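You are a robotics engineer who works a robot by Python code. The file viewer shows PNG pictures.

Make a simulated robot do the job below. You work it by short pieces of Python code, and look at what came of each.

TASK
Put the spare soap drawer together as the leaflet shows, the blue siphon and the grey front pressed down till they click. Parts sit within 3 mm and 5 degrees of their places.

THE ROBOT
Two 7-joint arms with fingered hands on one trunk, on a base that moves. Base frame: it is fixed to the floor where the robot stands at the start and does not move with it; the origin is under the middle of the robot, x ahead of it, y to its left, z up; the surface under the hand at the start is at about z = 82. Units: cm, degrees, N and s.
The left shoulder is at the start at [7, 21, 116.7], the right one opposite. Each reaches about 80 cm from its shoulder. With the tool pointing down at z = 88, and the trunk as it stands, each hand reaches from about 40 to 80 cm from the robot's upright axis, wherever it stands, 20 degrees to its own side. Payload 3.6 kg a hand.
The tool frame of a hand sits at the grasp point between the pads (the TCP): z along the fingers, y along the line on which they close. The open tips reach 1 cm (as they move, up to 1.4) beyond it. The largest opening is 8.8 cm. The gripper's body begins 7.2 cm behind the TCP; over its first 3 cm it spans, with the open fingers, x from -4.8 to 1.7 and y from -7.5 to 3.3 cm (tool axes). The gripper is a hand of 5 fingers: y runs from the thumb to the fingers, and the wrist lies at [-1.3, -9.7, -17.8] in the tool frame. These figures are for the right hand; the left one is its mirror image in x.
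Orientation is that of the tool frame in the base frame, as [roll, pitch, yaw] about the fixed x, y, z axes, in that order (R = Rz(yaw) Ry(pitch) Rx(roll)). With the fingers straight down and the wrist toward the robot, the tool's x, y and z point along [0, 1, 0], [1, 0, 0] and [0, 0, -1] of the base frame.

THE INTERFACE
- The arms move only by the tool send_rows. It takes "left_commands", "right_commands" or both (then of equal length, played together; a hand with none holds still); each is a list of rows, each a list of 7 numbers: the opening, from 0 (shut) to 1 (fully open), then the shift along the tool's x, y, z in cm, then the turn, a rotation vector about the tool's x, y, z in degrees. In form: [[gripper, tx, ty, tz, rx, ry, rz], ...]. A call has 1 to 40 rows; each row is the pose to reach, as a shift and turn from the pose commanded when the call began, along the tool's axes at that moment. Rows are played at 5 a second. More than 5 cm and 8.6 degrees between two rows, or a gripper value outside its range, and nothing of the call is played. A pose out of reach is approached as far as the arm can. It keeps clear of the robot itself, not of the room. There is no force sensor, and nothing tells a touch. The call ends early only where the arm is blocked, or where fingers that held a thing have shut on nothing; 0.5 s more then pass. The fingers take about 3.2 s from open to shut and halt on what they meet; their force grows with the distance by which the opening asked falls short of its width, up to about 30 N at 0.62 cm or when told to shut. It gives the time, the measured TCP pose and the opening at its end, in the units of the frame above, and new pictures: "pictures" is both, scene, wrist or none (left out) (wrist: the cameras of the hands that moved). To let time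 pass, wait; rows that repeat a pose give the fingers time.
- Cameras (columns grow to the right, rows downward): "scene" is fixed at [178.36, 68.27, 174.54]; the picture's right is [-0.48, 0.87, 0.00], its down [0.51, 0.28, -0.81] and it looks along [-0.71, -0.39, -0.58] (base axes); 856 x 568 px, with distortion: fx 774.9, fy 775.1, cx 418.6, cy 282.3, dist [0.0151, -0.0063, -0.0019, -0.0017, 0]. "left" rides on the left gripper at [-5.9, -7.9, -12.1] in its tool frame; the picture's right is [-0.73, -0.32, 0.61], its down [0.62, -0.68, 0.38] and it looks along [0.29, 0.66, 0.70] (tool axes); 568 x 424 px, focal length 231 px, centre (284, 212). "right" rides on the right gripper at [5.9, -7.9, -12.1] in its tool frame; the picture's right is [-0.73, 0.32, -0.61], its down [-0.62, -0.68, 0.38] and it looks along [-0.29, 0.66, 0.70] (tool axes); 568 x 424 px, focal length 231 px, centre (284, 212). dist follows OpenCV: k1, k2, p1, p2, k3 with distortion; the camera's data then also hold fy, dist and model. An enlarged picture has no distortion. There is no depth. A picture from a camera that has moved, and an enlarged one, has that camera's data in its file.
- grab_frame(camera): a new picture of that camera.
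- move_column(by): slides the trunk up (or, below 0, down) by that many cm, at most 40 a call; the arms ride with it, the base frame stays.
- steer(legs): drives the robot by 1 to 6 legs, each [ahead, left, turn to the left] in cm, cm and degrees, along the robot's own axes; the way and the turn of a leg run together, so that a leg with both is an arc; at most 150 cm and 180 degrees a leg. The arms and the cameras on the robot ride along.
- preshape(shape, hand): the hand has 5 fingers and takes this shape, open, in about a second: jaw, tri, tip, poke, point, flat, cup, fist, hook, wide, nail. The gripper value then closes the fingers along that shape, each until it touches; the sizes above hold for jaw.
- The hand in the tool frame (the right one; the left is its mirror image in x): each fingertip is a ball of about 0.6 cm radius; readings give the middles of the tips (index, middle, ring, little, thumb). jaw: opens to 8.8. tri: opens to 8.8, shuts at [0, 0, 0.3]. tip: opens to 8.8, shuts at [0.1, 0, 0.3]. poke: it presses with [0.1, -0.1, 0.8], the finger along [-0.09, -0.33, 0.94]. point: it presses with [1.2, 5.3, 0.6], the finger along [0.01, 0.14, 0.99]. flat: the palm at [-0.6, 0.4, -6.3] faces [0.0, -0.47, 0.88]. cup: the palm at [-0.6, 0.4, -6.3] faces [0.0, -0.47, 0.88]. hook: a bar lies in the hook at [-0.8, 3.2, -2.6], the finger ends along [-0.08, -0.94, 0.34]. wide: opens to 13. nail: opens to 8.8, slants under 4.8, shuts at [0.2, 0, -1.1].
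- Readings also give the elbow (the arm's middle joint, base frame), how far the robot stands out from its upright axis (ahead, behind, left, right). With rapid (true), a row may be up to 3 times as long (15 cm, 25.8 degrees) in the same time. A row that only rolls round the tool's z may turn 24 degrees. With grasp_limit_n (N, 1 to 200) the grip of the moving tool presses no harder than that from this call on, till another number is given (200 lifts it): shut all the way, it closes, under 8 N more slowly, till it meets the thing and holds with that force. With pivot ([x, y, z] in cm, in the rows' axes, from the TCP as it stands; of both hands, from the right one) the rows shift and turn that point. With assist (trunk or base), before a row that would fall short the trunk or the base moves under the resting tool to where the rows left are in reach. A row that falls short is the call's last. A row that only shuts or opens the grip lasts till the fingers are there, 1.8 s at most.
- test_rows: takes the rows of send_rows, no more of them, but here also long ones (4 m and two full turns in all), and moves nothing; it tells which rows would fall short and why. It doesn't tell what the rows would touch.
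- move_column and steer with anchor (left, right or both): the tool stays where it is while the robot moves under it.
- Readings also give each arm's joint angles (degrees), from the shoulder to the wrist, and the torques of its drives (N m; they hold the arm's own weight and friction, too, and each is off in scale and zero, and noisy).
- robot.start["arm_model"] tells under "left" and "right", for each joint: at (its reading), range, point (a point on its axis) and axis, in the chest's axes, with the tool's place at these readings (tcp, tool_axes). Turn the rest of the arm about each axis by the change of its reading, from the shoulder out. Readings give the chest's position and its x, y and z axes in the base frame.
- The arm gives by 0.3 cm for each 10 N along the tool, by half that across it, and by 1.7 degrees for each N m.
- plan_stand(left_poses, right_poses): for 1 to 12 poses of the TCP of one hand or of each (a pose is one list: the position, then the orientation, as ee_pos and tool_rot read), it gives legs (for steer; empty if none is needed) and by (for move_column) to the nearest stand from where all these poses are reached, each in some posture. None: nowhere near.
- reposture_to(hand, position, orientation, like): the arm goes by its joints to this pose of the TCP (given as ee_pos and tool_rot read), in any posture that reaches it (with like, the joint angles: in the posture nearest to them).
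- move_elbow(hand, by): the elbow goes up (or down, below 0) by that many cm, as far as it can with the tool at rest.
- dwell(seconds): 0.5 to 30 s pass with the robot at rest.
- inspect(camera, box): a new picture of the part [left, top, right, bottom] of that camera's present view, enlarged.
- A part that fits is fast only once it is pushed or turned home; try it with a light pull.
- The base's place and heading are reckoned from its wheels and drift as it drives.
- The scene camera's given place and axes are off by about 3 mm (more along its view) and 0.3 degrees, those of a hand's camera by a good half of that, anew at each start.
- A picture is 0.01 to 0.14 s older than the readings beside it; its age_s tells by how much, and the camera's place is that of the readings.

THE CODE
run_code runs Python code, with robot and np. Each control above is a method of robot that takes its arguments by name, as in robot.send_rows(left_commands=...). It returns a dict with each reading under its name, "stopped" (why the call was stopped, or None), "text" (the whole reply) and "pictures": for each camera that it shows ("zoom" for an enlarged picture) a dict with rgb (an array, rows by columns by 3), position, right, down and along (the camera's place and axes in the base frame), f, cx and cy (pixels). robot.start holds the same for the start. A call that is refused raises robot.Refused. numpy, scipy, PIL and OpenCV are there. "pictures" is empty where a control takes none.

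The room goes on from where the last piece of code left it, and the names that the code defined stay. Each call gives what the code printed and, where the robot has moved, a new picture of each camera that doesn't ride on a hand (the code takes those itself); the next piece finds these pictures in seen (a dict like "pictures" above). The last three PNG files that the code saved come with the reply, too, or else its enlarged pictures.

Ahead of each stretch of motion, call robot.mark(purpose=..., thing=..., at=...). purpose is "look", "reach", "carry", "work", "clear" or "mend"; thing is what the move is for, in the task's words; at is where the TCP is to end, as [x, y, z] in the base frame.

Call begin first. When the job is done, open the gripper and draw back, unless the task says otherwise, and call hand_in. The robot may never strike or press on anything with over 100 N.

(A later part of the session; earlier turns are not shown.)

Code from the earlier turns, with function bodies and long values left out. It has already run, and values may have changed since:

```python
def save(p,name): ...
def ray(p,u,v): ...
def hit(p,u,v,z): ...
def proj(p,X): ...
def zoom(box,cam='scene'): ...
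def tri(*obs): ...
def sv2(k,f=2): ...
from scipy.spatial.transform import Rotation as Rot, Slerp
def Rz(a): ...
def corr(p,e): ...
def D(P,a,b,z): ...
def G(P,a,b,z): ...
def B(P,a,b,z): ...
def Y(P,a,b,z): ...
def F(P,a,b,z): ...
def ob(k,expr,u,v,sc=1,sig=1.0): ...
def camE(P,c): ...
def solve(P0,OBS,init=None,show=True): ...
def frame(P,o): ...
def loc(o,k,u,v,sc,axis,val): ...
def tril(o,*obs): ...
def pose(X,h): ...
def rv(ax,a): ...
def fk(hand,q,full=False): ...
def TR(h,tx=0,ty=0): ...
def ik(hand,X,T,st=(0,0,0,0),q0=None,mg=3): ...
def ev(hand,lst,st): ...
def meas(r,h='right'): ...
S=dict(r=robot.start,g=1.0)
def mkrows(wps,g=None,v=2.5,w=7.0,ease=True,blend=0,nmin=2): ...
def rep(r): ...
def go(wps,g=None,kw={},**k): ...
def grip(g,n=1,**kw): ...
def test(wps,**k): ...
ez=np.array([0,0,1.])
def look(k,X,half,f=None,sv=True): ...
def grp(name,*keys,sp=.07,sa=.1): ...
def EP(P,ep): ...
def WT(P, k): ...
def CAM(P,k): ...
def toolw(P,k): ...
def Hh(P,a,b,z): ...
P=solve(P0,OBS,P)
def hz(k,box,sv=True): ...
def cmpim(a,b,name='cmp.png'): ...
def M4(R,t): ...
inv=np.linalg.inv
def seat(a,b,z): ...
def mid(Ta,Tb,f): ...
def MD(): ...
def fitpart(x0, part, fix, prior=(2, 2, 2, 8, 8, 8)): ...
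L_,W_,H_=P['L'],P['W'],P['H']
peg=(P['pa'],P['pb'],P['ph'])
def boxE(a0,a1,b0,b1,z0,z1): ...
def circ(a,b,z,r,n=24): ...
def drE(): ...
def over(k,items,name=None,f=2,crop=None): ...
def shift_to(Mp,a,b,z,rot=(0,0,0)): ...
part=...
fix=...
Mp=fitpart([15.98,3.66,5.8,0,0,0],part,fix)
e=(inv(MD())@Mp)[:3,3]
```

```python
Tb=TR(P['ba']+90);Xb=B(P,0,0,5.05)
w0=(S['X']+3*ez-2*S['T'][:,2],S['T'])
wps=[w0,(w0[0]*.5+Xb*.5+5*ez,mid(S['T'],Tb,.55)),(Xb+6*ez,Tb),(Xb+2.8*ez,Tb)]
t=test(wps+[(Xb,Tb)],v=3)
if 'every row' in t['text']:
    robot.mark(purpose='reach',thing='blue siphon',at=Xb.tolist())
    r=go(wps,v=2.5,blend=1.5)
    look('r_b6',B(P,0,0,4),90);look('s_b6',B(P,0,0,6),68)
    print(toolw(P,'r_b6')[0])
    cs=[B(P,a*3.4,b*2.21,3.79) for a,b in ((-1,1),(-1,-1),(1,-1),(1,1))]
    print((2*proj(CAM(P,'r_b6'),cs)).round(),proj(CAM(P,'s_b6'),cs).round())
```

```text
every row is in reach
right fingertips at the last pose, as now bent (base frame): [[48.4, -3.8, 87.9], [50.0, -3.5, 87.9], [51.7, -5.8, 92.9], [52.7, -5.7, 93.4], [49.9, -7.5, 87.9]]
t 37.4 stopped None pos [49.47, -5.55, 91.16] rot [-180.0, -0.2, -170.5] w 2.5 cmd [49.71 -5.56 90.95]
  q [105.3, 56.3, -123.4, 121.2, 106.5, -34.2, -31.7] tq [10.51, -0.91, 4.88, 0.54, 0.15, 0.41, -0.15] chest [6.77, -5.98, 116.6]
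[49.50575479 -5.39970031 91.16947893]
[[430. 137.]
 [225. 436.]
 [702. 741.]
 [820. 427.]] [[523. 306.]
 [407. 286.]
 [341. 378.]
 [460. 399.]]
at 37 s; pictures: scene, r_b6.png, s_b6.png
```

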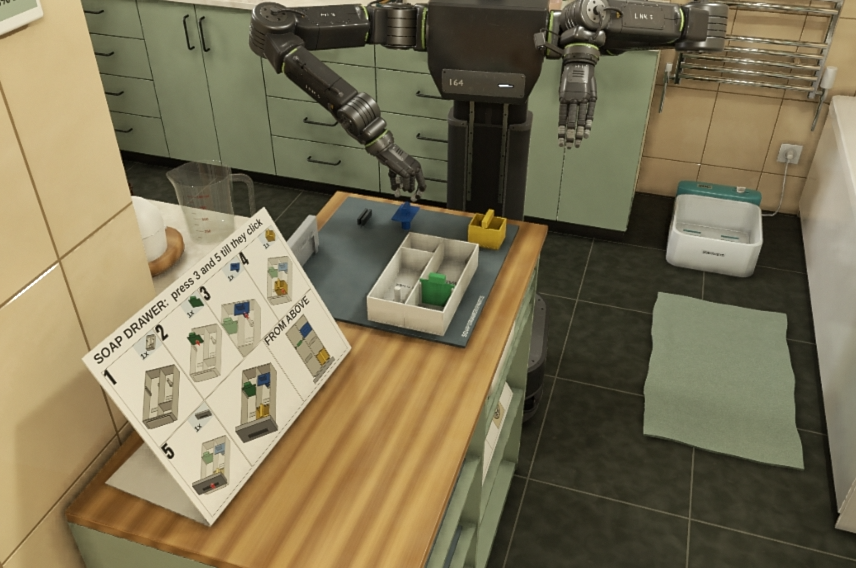

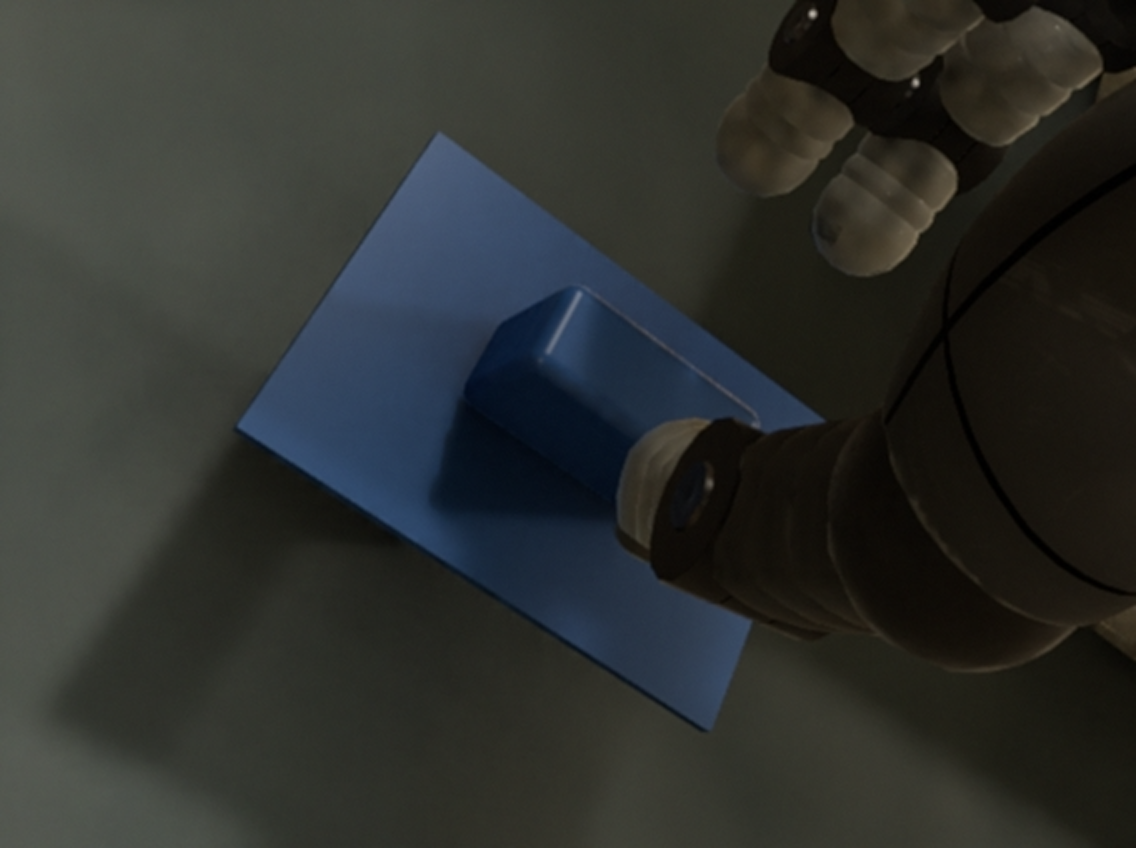

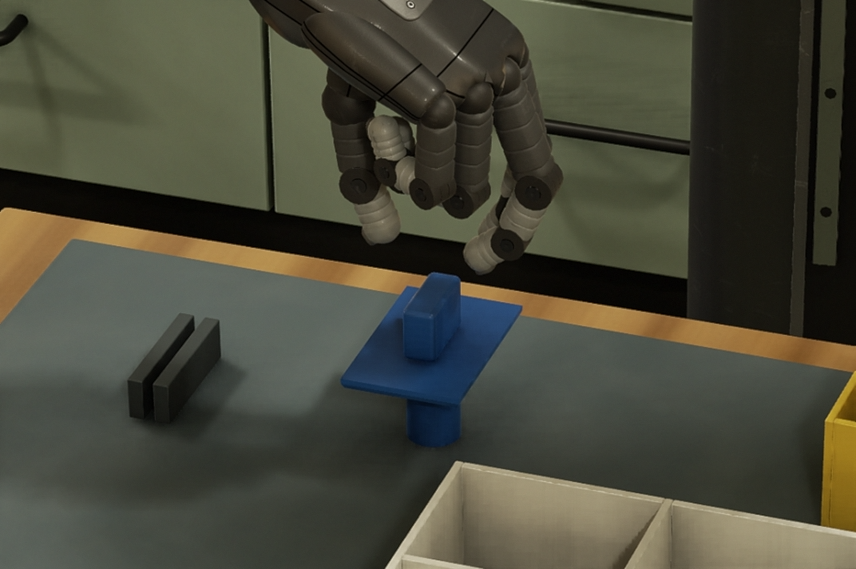

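```python
go([(S['X']+Xb-np.array([49.53,-5.56,91.16]),Tb)],v=1.0)
BOXB=[150,165,370,329]
hz('r_b7',BOXB,False)
r=grip(0.0,n=4,grasp_limit_n=6)
hz('r_b8',BOXB,False);cmpim('r_b7','r_b8');look('s_b8',B(P,0,0,6),68)
```

```text
t 39.1 stopped None pos [49.61, -5.52, 88.11] rot [-180.0, -0.3, -170.5] w 2.5 cmd [49.89 -5.56 87.94]
  q [102.2, 54.5, -125.7, 118.7, 105.4, -30.3, -33.7] tq [10.45, -0.66, 4.57, 1.0, 0.05, 0.5, -0.13] chest [6.82, -5.93, 116.44]
t 41.1 stopped None pos [49.61, -5.55, 88.09] rot [-180.0, -0.3, -170.5] w 0.75 cmd [49.89 -5.56 87.94]
  q [102.2, 54.6, -125.8, 118.8, 105.4, -30.2, -33.7] tq [11.35, -0.88, 4.89, 0.8, 0.14, 0.44, -0.11] chest [6.82, -5.93, 116.44]
  tips [[0.79, 1.04, 0.31], [-0.66, 1.01, 0.38], [-2.1, -0.62, -5.15], [-3.07, -0.58, -5.62], [0.03, -1.03, 0.31]]
at 41 s; pictures: scene, cmp.png, s_b8.png
```

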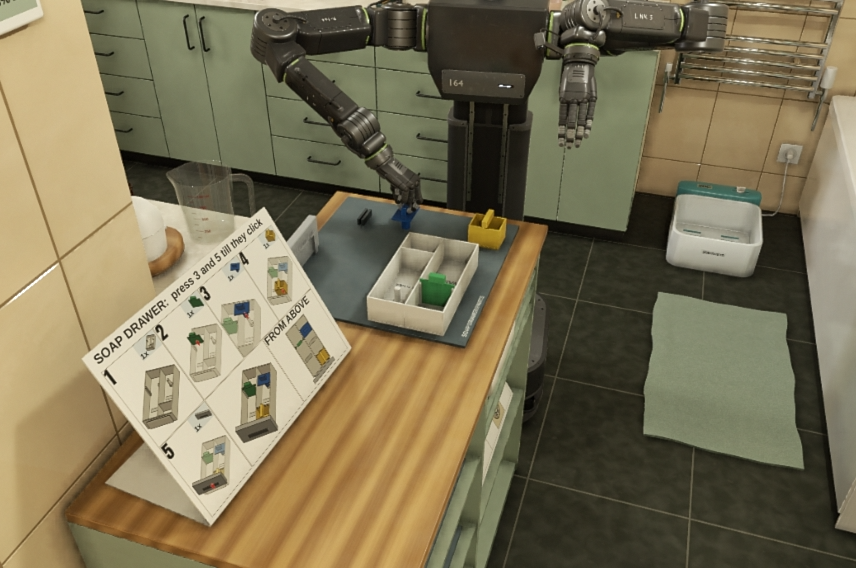

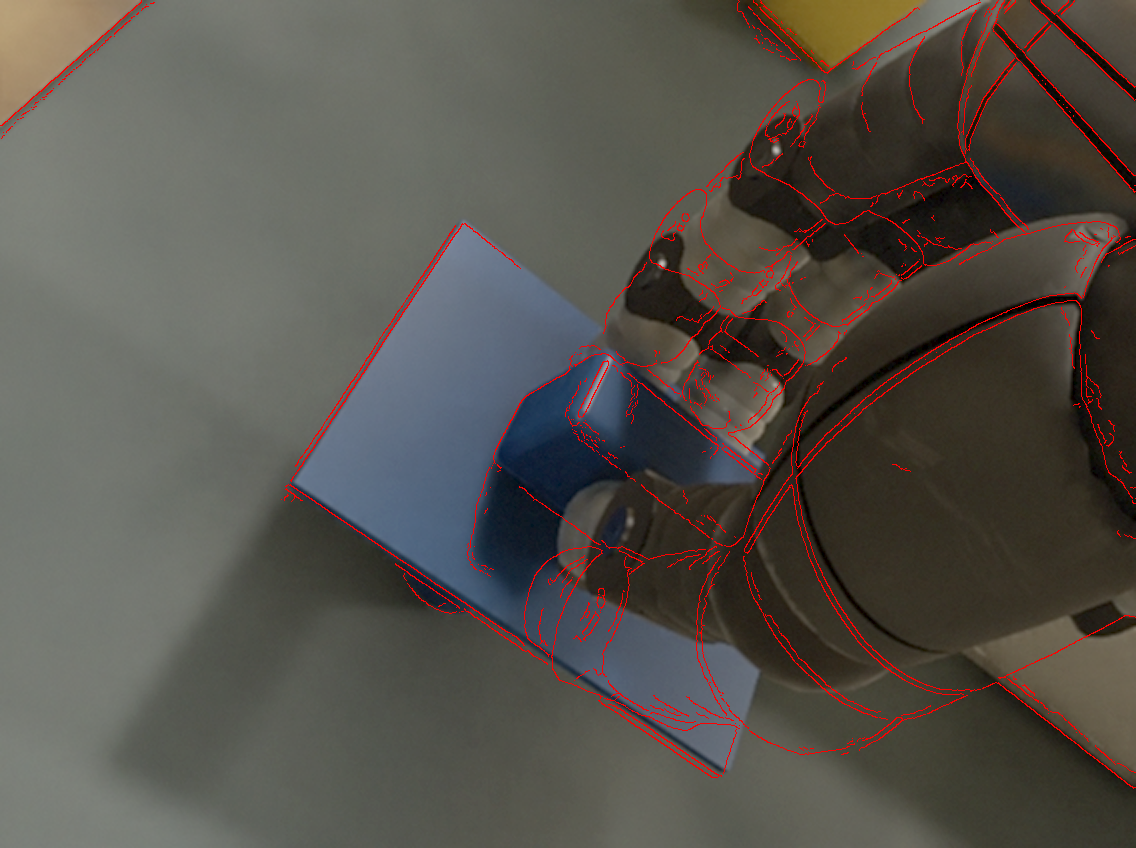

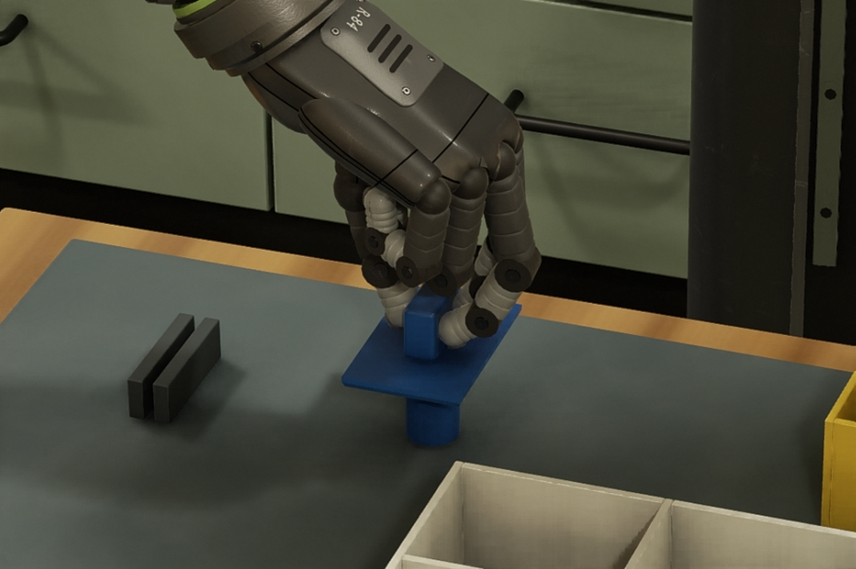

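```python
robot.mark(purpose='carry',thing='blue siphon',at=D(P,P['pa'],P['pb'],6.2).tolist())
r=go([(S['X']+4*ez,Tb)],v=1.2);print(r['right_fingertips'])
hz('r_b9',BOXB,False);cmpim('r_b8','r_b9');look('s_b9',B(P,0,0,8),68)
```

```text
t 42.7 stopped None pos [49.81, -5.65, 91.95] rot [-180.0, -0.2, -170.5] w 0.67 cmd [49.89 -5.56 91.94]
  q [106.3, 56.8, -122.6, 121.0, 108.0, -35.5, -32.3] tq [11.37, -1.0, 5.26, 0.73, 0.2, 0.38, -0.13] chest [6.82, -5.93, 116.44]
[[0.78, 0.96, 0.47], [-0.66, 1.01, 0.38], [-2.07, -0.36, -5.51], [-3.08, -0.46, -5.9], [0.03, -1.03, 0.31]]
at 43 s; pictures: scene, cmp.png, s_b9.png
```

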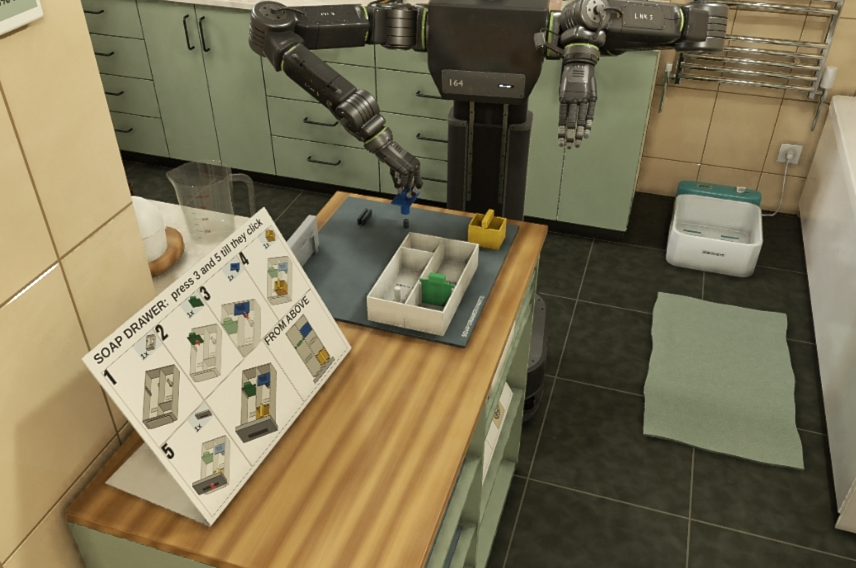

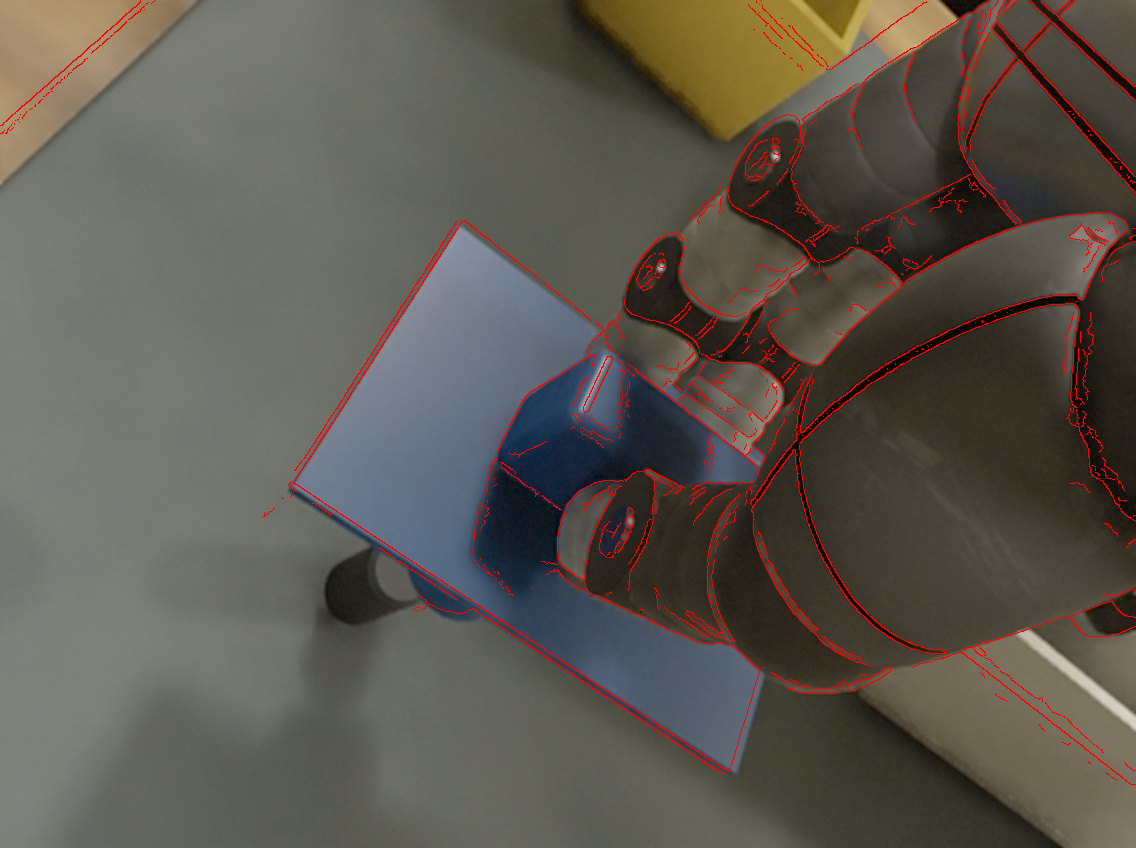

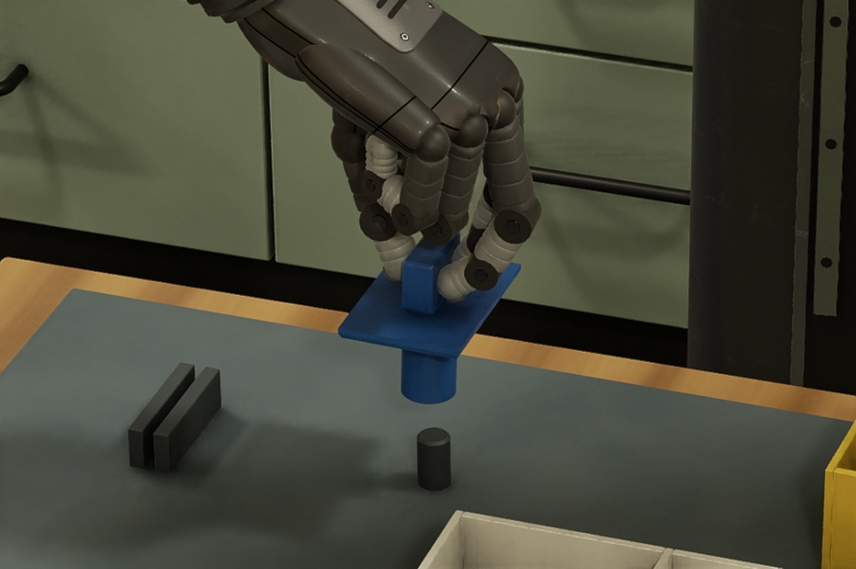

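```python
Td=TR(P['da']);bias=np.array([.2,0,-.12])
Xp=D(P,P['pa'],P['pb'],5.4+5.0)+bias
wps=[(S['X']*.9+Xp*.1+3.5*ez,mid(Tb,Td,.1)),(S['X']*.1+Xp*.9+2.8*ez,Td),(Xp+1.2*ez,Td),(Xp,Td)]
t=test(wps+[(Xp-5*ez,Td)])
if 'every row' in t['text']:
    r=go(wps,v=2.0,blend=1.2);print(r['right_fingertips'])
    hz('r_b10',BOXB);look('s_b10',D(P,18,-3.66,7),68);look('l_b10',D(P,18,-3.66,7),70)
```

```text
every row is in reach
right fingertips at the last pose, as now bent (base frame): [[76.5, 8.2, 88.1], [76.7, 6.7, 88.2], [75.6, 5.1, 94.0], [75.7, 4.1, 94.4], [74.6, 7.0, 88.2]]
t 47.0 stopped None pos [75.69, 7.42, 93.43] rot [180.0, 0.4, 100.3] w 0.67 cmd [75.8   7.18 93.38]
  q [98.2, 13.0, -117.8, 60.9, 74.2, -52.2, 68.0] tq [17.25, 0.81, 4.22, -1.64, -0.39, 0.34, -0.06] chest [6.77, -5.92, 116.69]
[[0.78, 0.96, 0.47], [-0.66, 1.01, 0.38], [-2.07, -0.36, -5.51], [-3.08, -0.46, -5.9], [0.03, -1.03, 0.31]]
at 47 s; pictures: scene, r_b10.png, s_b10.png, l_b10.png
```

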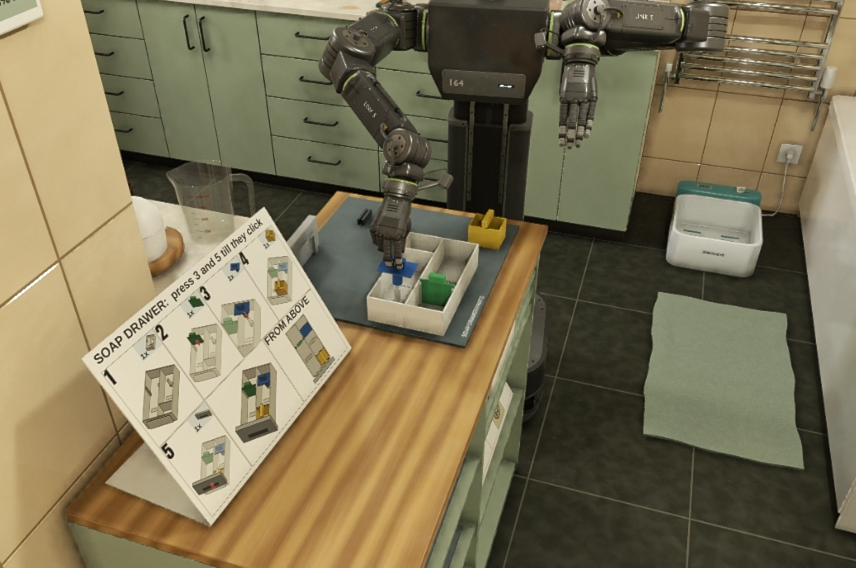

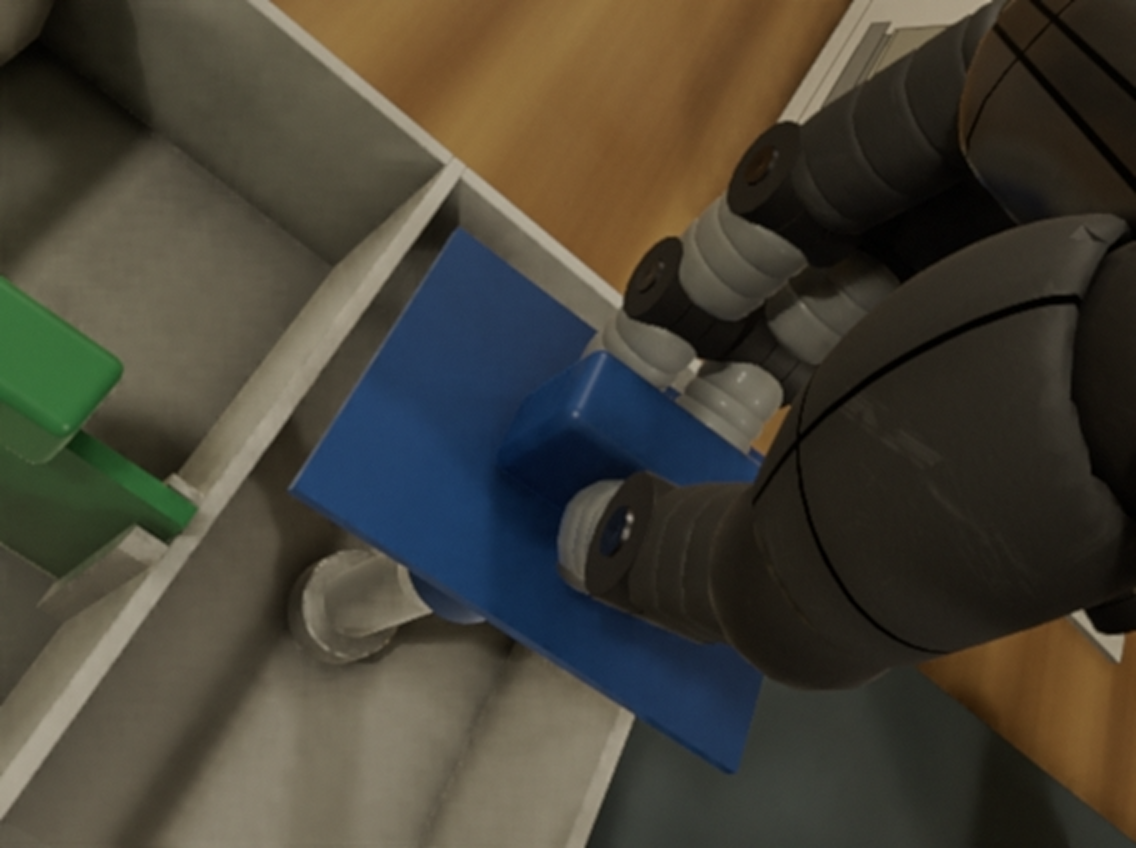

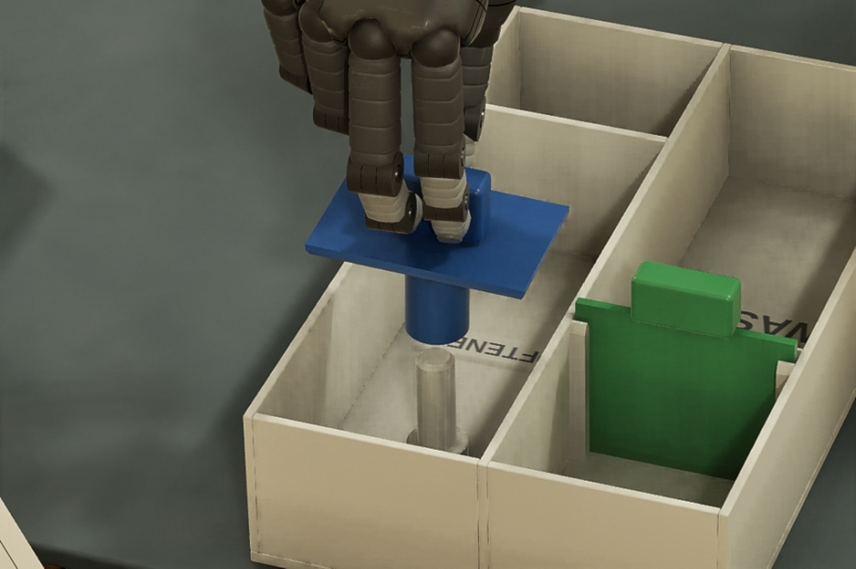

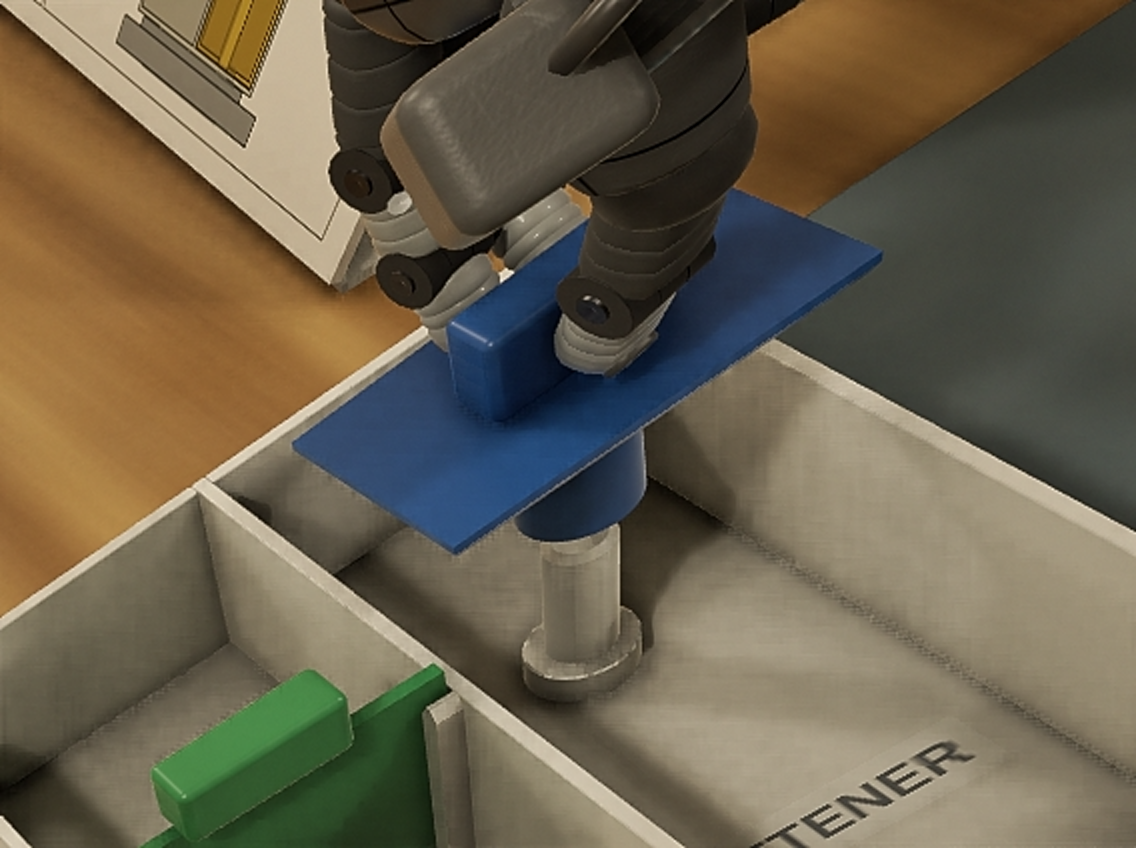

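```python
bh=3.79
def bc(a,b): return (a*2.21,b*3.4,bh)
part={'s_b10':[(bc(1,-1),305,244),(bc(1,1),523,292),(bc(-1,1),570,207),((0,0,0),(0,0,3),437.5,322)],
 'l_b10':[(bc(1,1),292,442),(bc(-1,1),455,546),(bc(-1,-1),883,252)],
 'r_b10':[(bc(1,1),459,227),(bc(-1,1),294,487),(bc(-1,-1),738,771)]}
fix={'s_b10':[((L_,-W_/2,H_),244,416),((L_,W_/2,H_),729,514),((0,-W_/2,H_),515,5),(peg,435,356),((P['pa'],P['pb'],0),(P['pa'],P['pb'],3),436,400)],
 'l_b10':[((L_,.15,H_),193,485),((P['pa'],P['pb'],0),(P['pa'],P['pb'],3),580.5,600),((0,-W_/2,H_),(20,-W_/2,H_),1100,511),((L_,0,H_),(L_,5,H_),20,603)],
 'r_b10':[((L_,.15,H_),455,157),((L_,-.15,H_),466,166),((0,-.15,H_),(20,-.15,H_),10,808),((0,-W_/2,H_),(20,-W_/2,H_),590,835),((L_,0,H_),(L_,5,H_),275,4)]}
Mp=fitpart([P['pa'],P['pb'],5.4,0,0,0],part,fix);print(P['pa'],P['pb'])
bE=boxE(-2.21,2.21,-3.4,3.4,bh,bh)+circ(0,0,0,1.03)
pE=circ(P['pa'],P['pb'],1.1,1.0)+circ(P['pa'],P['pb'],.4,1.0)
for k in part: over(k,[(MD(),drE()+pE,(0,255,255)),(Mp,bE,(255,0,0))],crop=(200,100,700,520) if k[0]=='s' else None)
```

```text
s_b10 [[0.0, 1.0], [1.0, 0.0], [-0.0, 0.0], [0.0, 0.0]]
s_b10 [[-0.0, -0.0], [-1.0, 1.0], [-1.0, -0.0], [1.0, -1.0], [-1.0, 0.0]]
l_b10 [[0.0, -0.0], [-0.0, 0.0], [0.0, -2.0]]
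l_b10 [[-1.0, 0.0], [-1.0, 0.0], [1.0, 0.0], [1.0, 0.0]]
r_b10 [[1.0, -1.0], [-0.0, 0.0], [-1.0, 1.0]]
r_b10 [[-0.0, -2.0], [2.0, 0.0], [-1.0, 0.0], [1.0, 0.0], [1.0, 0.0]]
pose [17.93 -3.62  5.45 -2.33  1.61  1.19] sd [0.04 0.02 0.03 0.28 0.44 0.21]
17.976732568632418 -3.6650874713605157
at 47 s; pictures: o_s_b10.png, o_l_b10.png, o_r_b10.png
```

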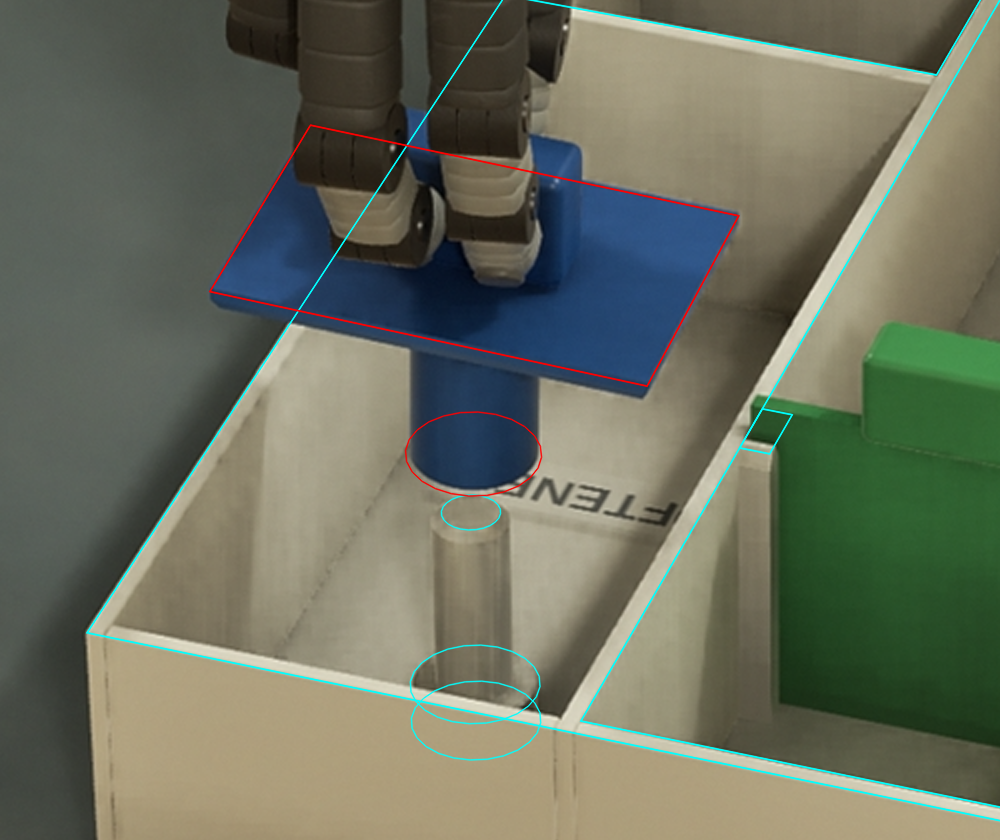

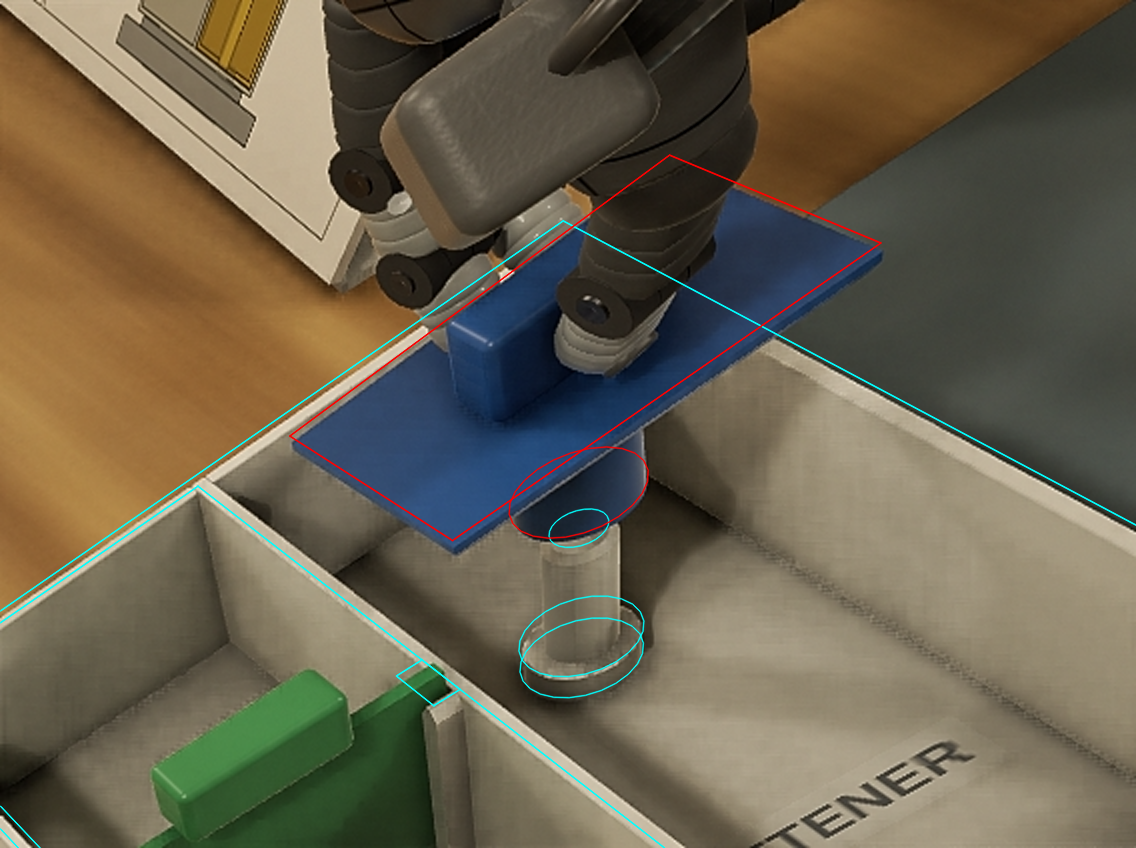

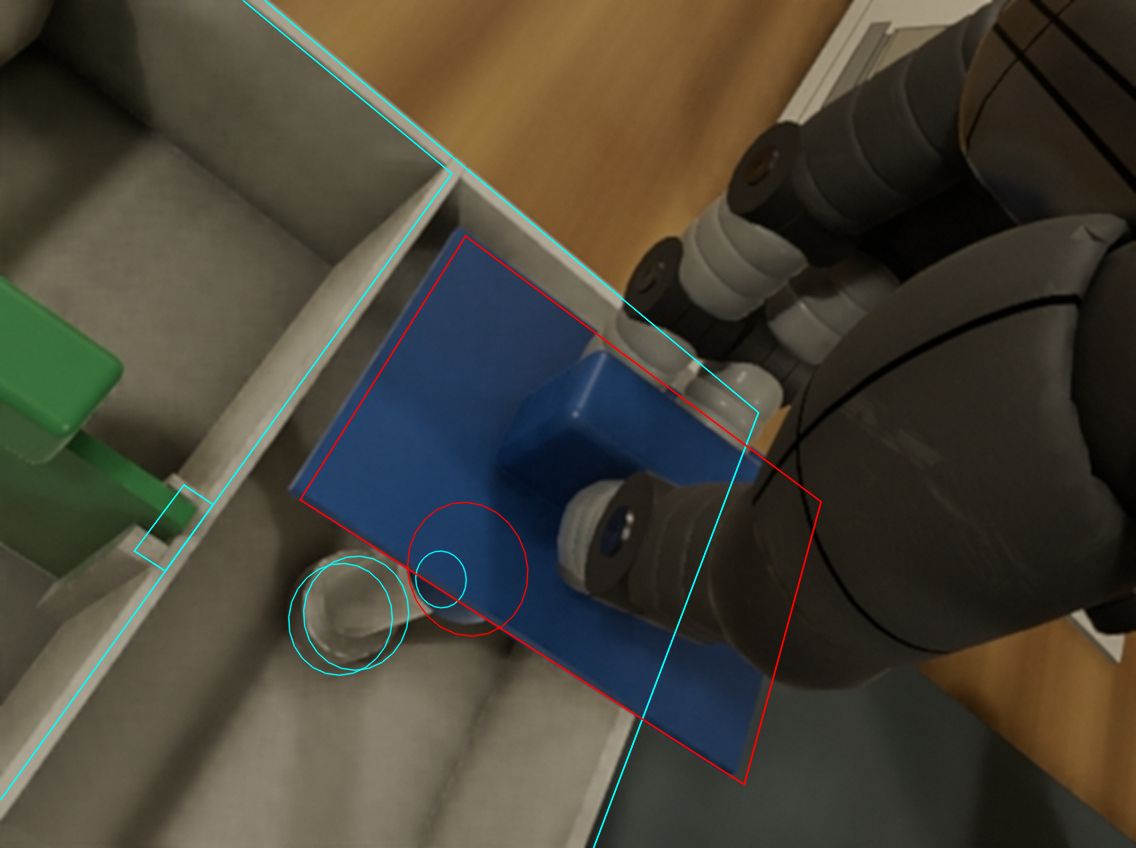

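```python
pa,pb=P['pa'],P['pb']
r=go([shift_to(Mp,pa,pb,4.6),shift_to(Mp,pa,pb,2.2)],v=.5,w=1.2,ease=False);print(r['right_fingertips'])
hz('r_b11',BOXB,False);cmpim('r_b10','r_b11');look('s_b11',D(P,18,-3.66,7),68);look('l_b11',D(P,18,-3.66,7),70)
```

```text
t 49.1 stopped None pos [75.53, 7.11, 90.21] rot [178.8, -2.3, 98.7] w 0.83 cmd [75.75  6.92 90.13]
  q [95.0, 14.4, -118.7, 62.8, 68.4, -48.5, 75.4] tq [17.03, -0.07, 4.09, -1.25, -0.4, 0.25, -0.1] chest [6.77, -5.9, 116.69]
[[0.79, 1.02, 0.27], [-0.73, 1.04, 0.35], [-2.07, -0.36, -5.51], [-3.08, -0.46, -5.9], [0.03, -1.03, 0.31]]
at 49 s; pictures: scene, cmp.png, s_b11.png, l_b11.png
```

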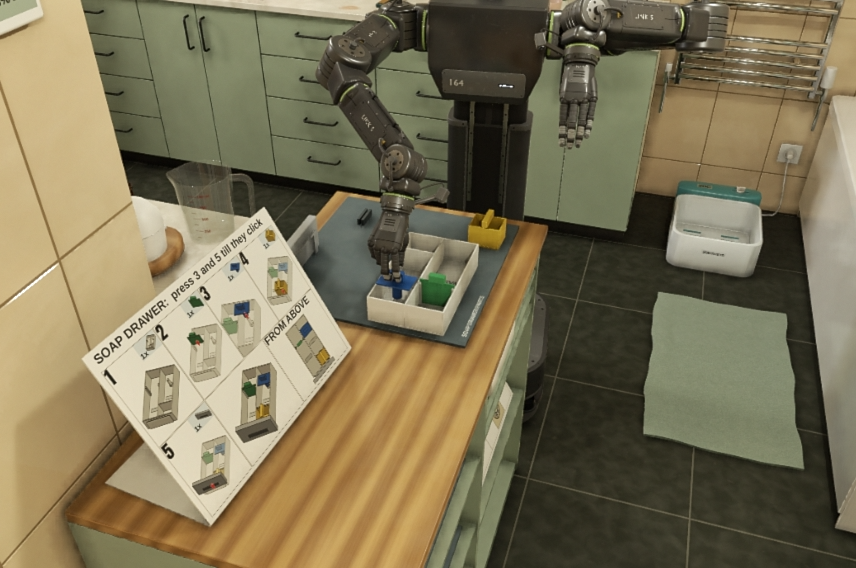

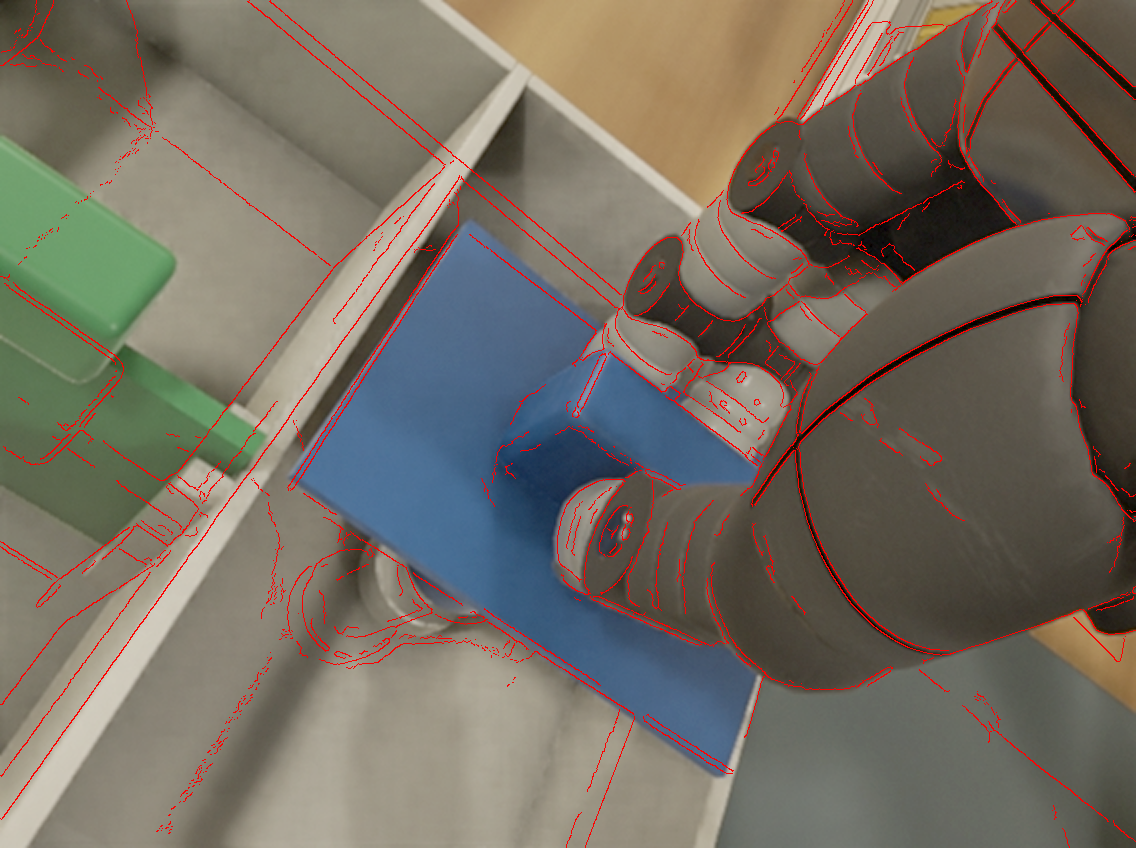

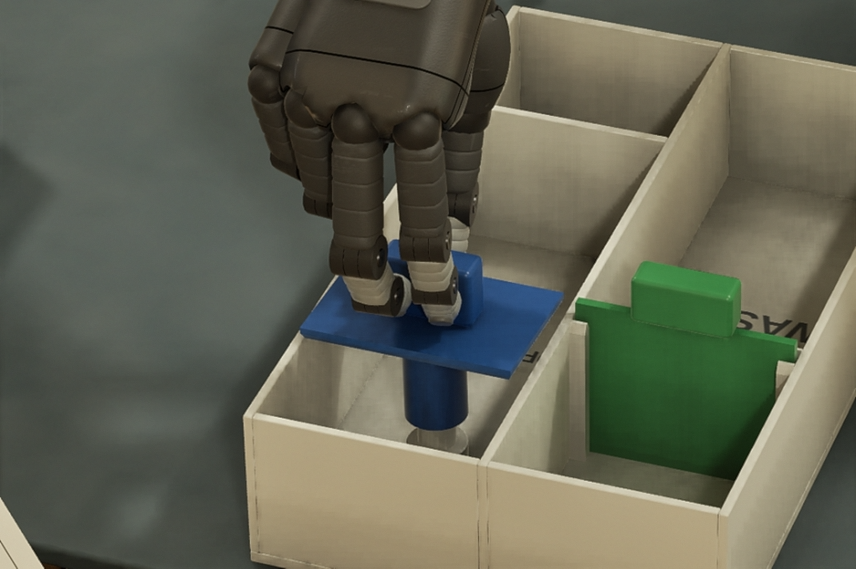

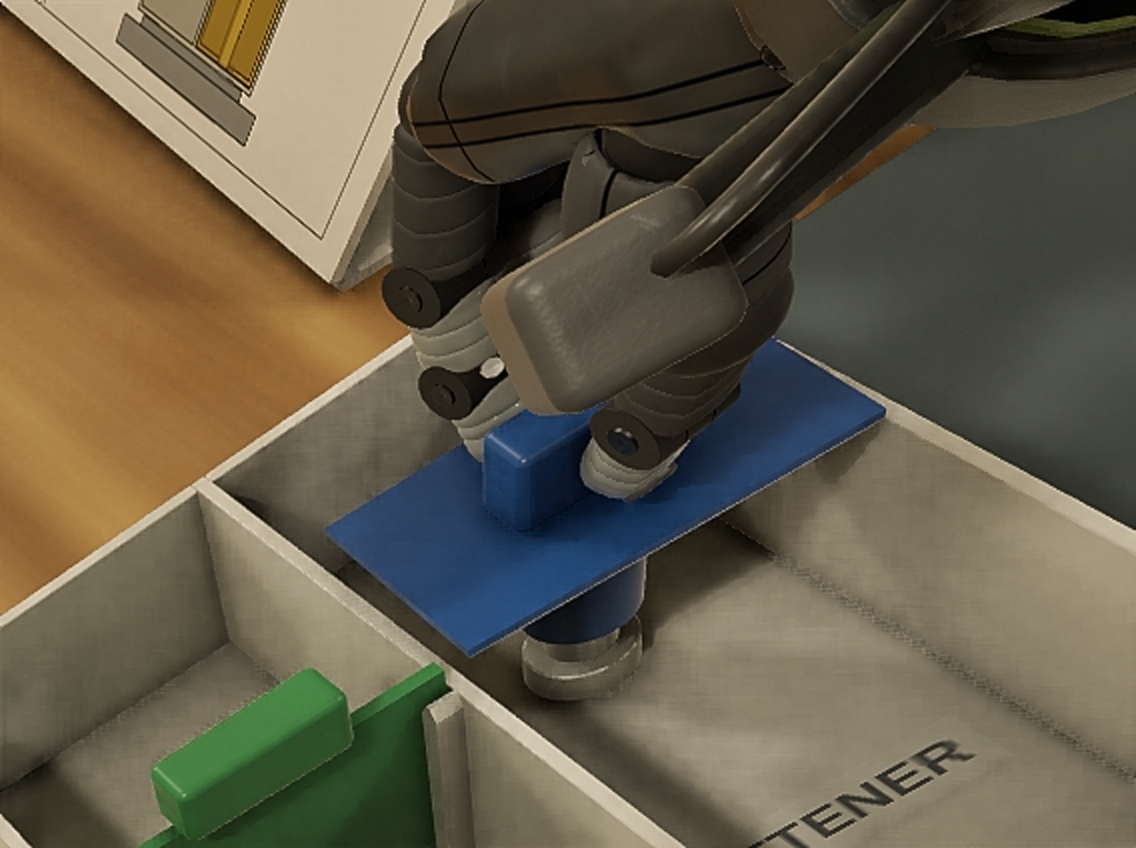

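```python
part={'s_b11':[(bc(1,-1),299,329),(bc(1,1),513,372),(bc(-1,1),564,293),((0,0,0),(0,0,3),436,405)],
 'l_b11':[(bc(1,1),325,528),(bc(-1,1),470,650),(bc(-1,-1),886,408)],
 'r_b11':[(bc(1,1),468,218),(bc(-1,1),292,471),(bc(-1,-1),724,777)]}
fix={'s_b11':fix['s_b10'][:3],'l_b11':[fix['l_b10'][i] for i in (0,2,3)],
 'r_b11':[((L_,.15,H_),519,62),((L_,-.15,H_),532,72),((0,-.15,H_),(20,-.15,H_),35,838),((0,-W_/2,H_),(20,-W_/2,H_),717,838),((L_,0,H_),(L_,5,H_),442,4)]}
Mp=fitpart([pa,pb,2.2,0,0,0],part,fix)
print([((inv(MD())@Mp)@np.r_[bc(a,b),1])[:3].round(2) for a in (1,-1) for b in (1,-1)])
```

```text
s_b11 [[1.0, -0.0], [-2.0, 0.0], [0.0, 0.0], [-1.0, 0.0]]
s_b11 [[0.0, -0.0], [-1.0, 1.0], [-1.0, -0.0]]
l_b11 [[1.0, -0.0], [-1.0, -1.0], [0.0, 0.0]]
l_b11 [[-0.0, -0.0], [-0.0, 0.0], [1.0, 0.0]]
r_b11 [[1.0, 0.0], [-0.0, 2.0], [0.0, -1.0]]
r_b11 [[-2.0, -1.0], [0.0, 1.0], [-1.0, 0.0], [1.0, 0.0], [-2.0, 0.0]]
pose [18.03 -3.65  2.22  1.23 -1.02 -2.07] sd [0.04 0.02 0.03 0.27 0.48 0.24]
[array([20.3 , -0.42,  6.12]), array([20.05, -7.21,  5.97]), array([15.88, -0.26,  6.05]), array([15.64, -7.05,  5.9 ])]
at 49 s; pictures: none, as the robot has not moved
```

```python
X1,T1=shift_to(Mp,18.0,pb,2.0,(.3,-.4,-.2))
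robot.mark(purpose='work',thing='blue siphon',at=(X1-1.5*ez).tolist())
r=go([(X1,T1),(X1-1.0*ez,T1)],v=.3,w=1.2,ease=False);print(r['right_fingertips'])
hz('r_b12',BOXB,False);cmpim('r_b11','r_b12');look('s_b12',D(P,18,-3.66,7),68);look('l_b12',D(P,18,-3.66,7),70)
```

```text
t 50.7 stopped None pos [75.56, 7.13, 89.16] rot [179.0, -1.3, 100.6] w 0.82 cmd [75.77  6.99 88.91]
  q [93.4, 13.6, -118.5, 60.6, 68.6, -47.3, 72.2] tq [14.33, 0.45, 2.79, -1.18, -0.15, -0.1, -0.21] chest [6.68, -5.91, 116.5]
[[0.79, 1.02, 0.27], [-0.79, 1.08, 0.31], [-2.07, -0.36, -5.51], [-3.08, -0.46, -5.9], [0.01, -0.96, 0.23]]
at 51 s; pictures: scene, cmp.png, s_b12.png, l_b12.png
```

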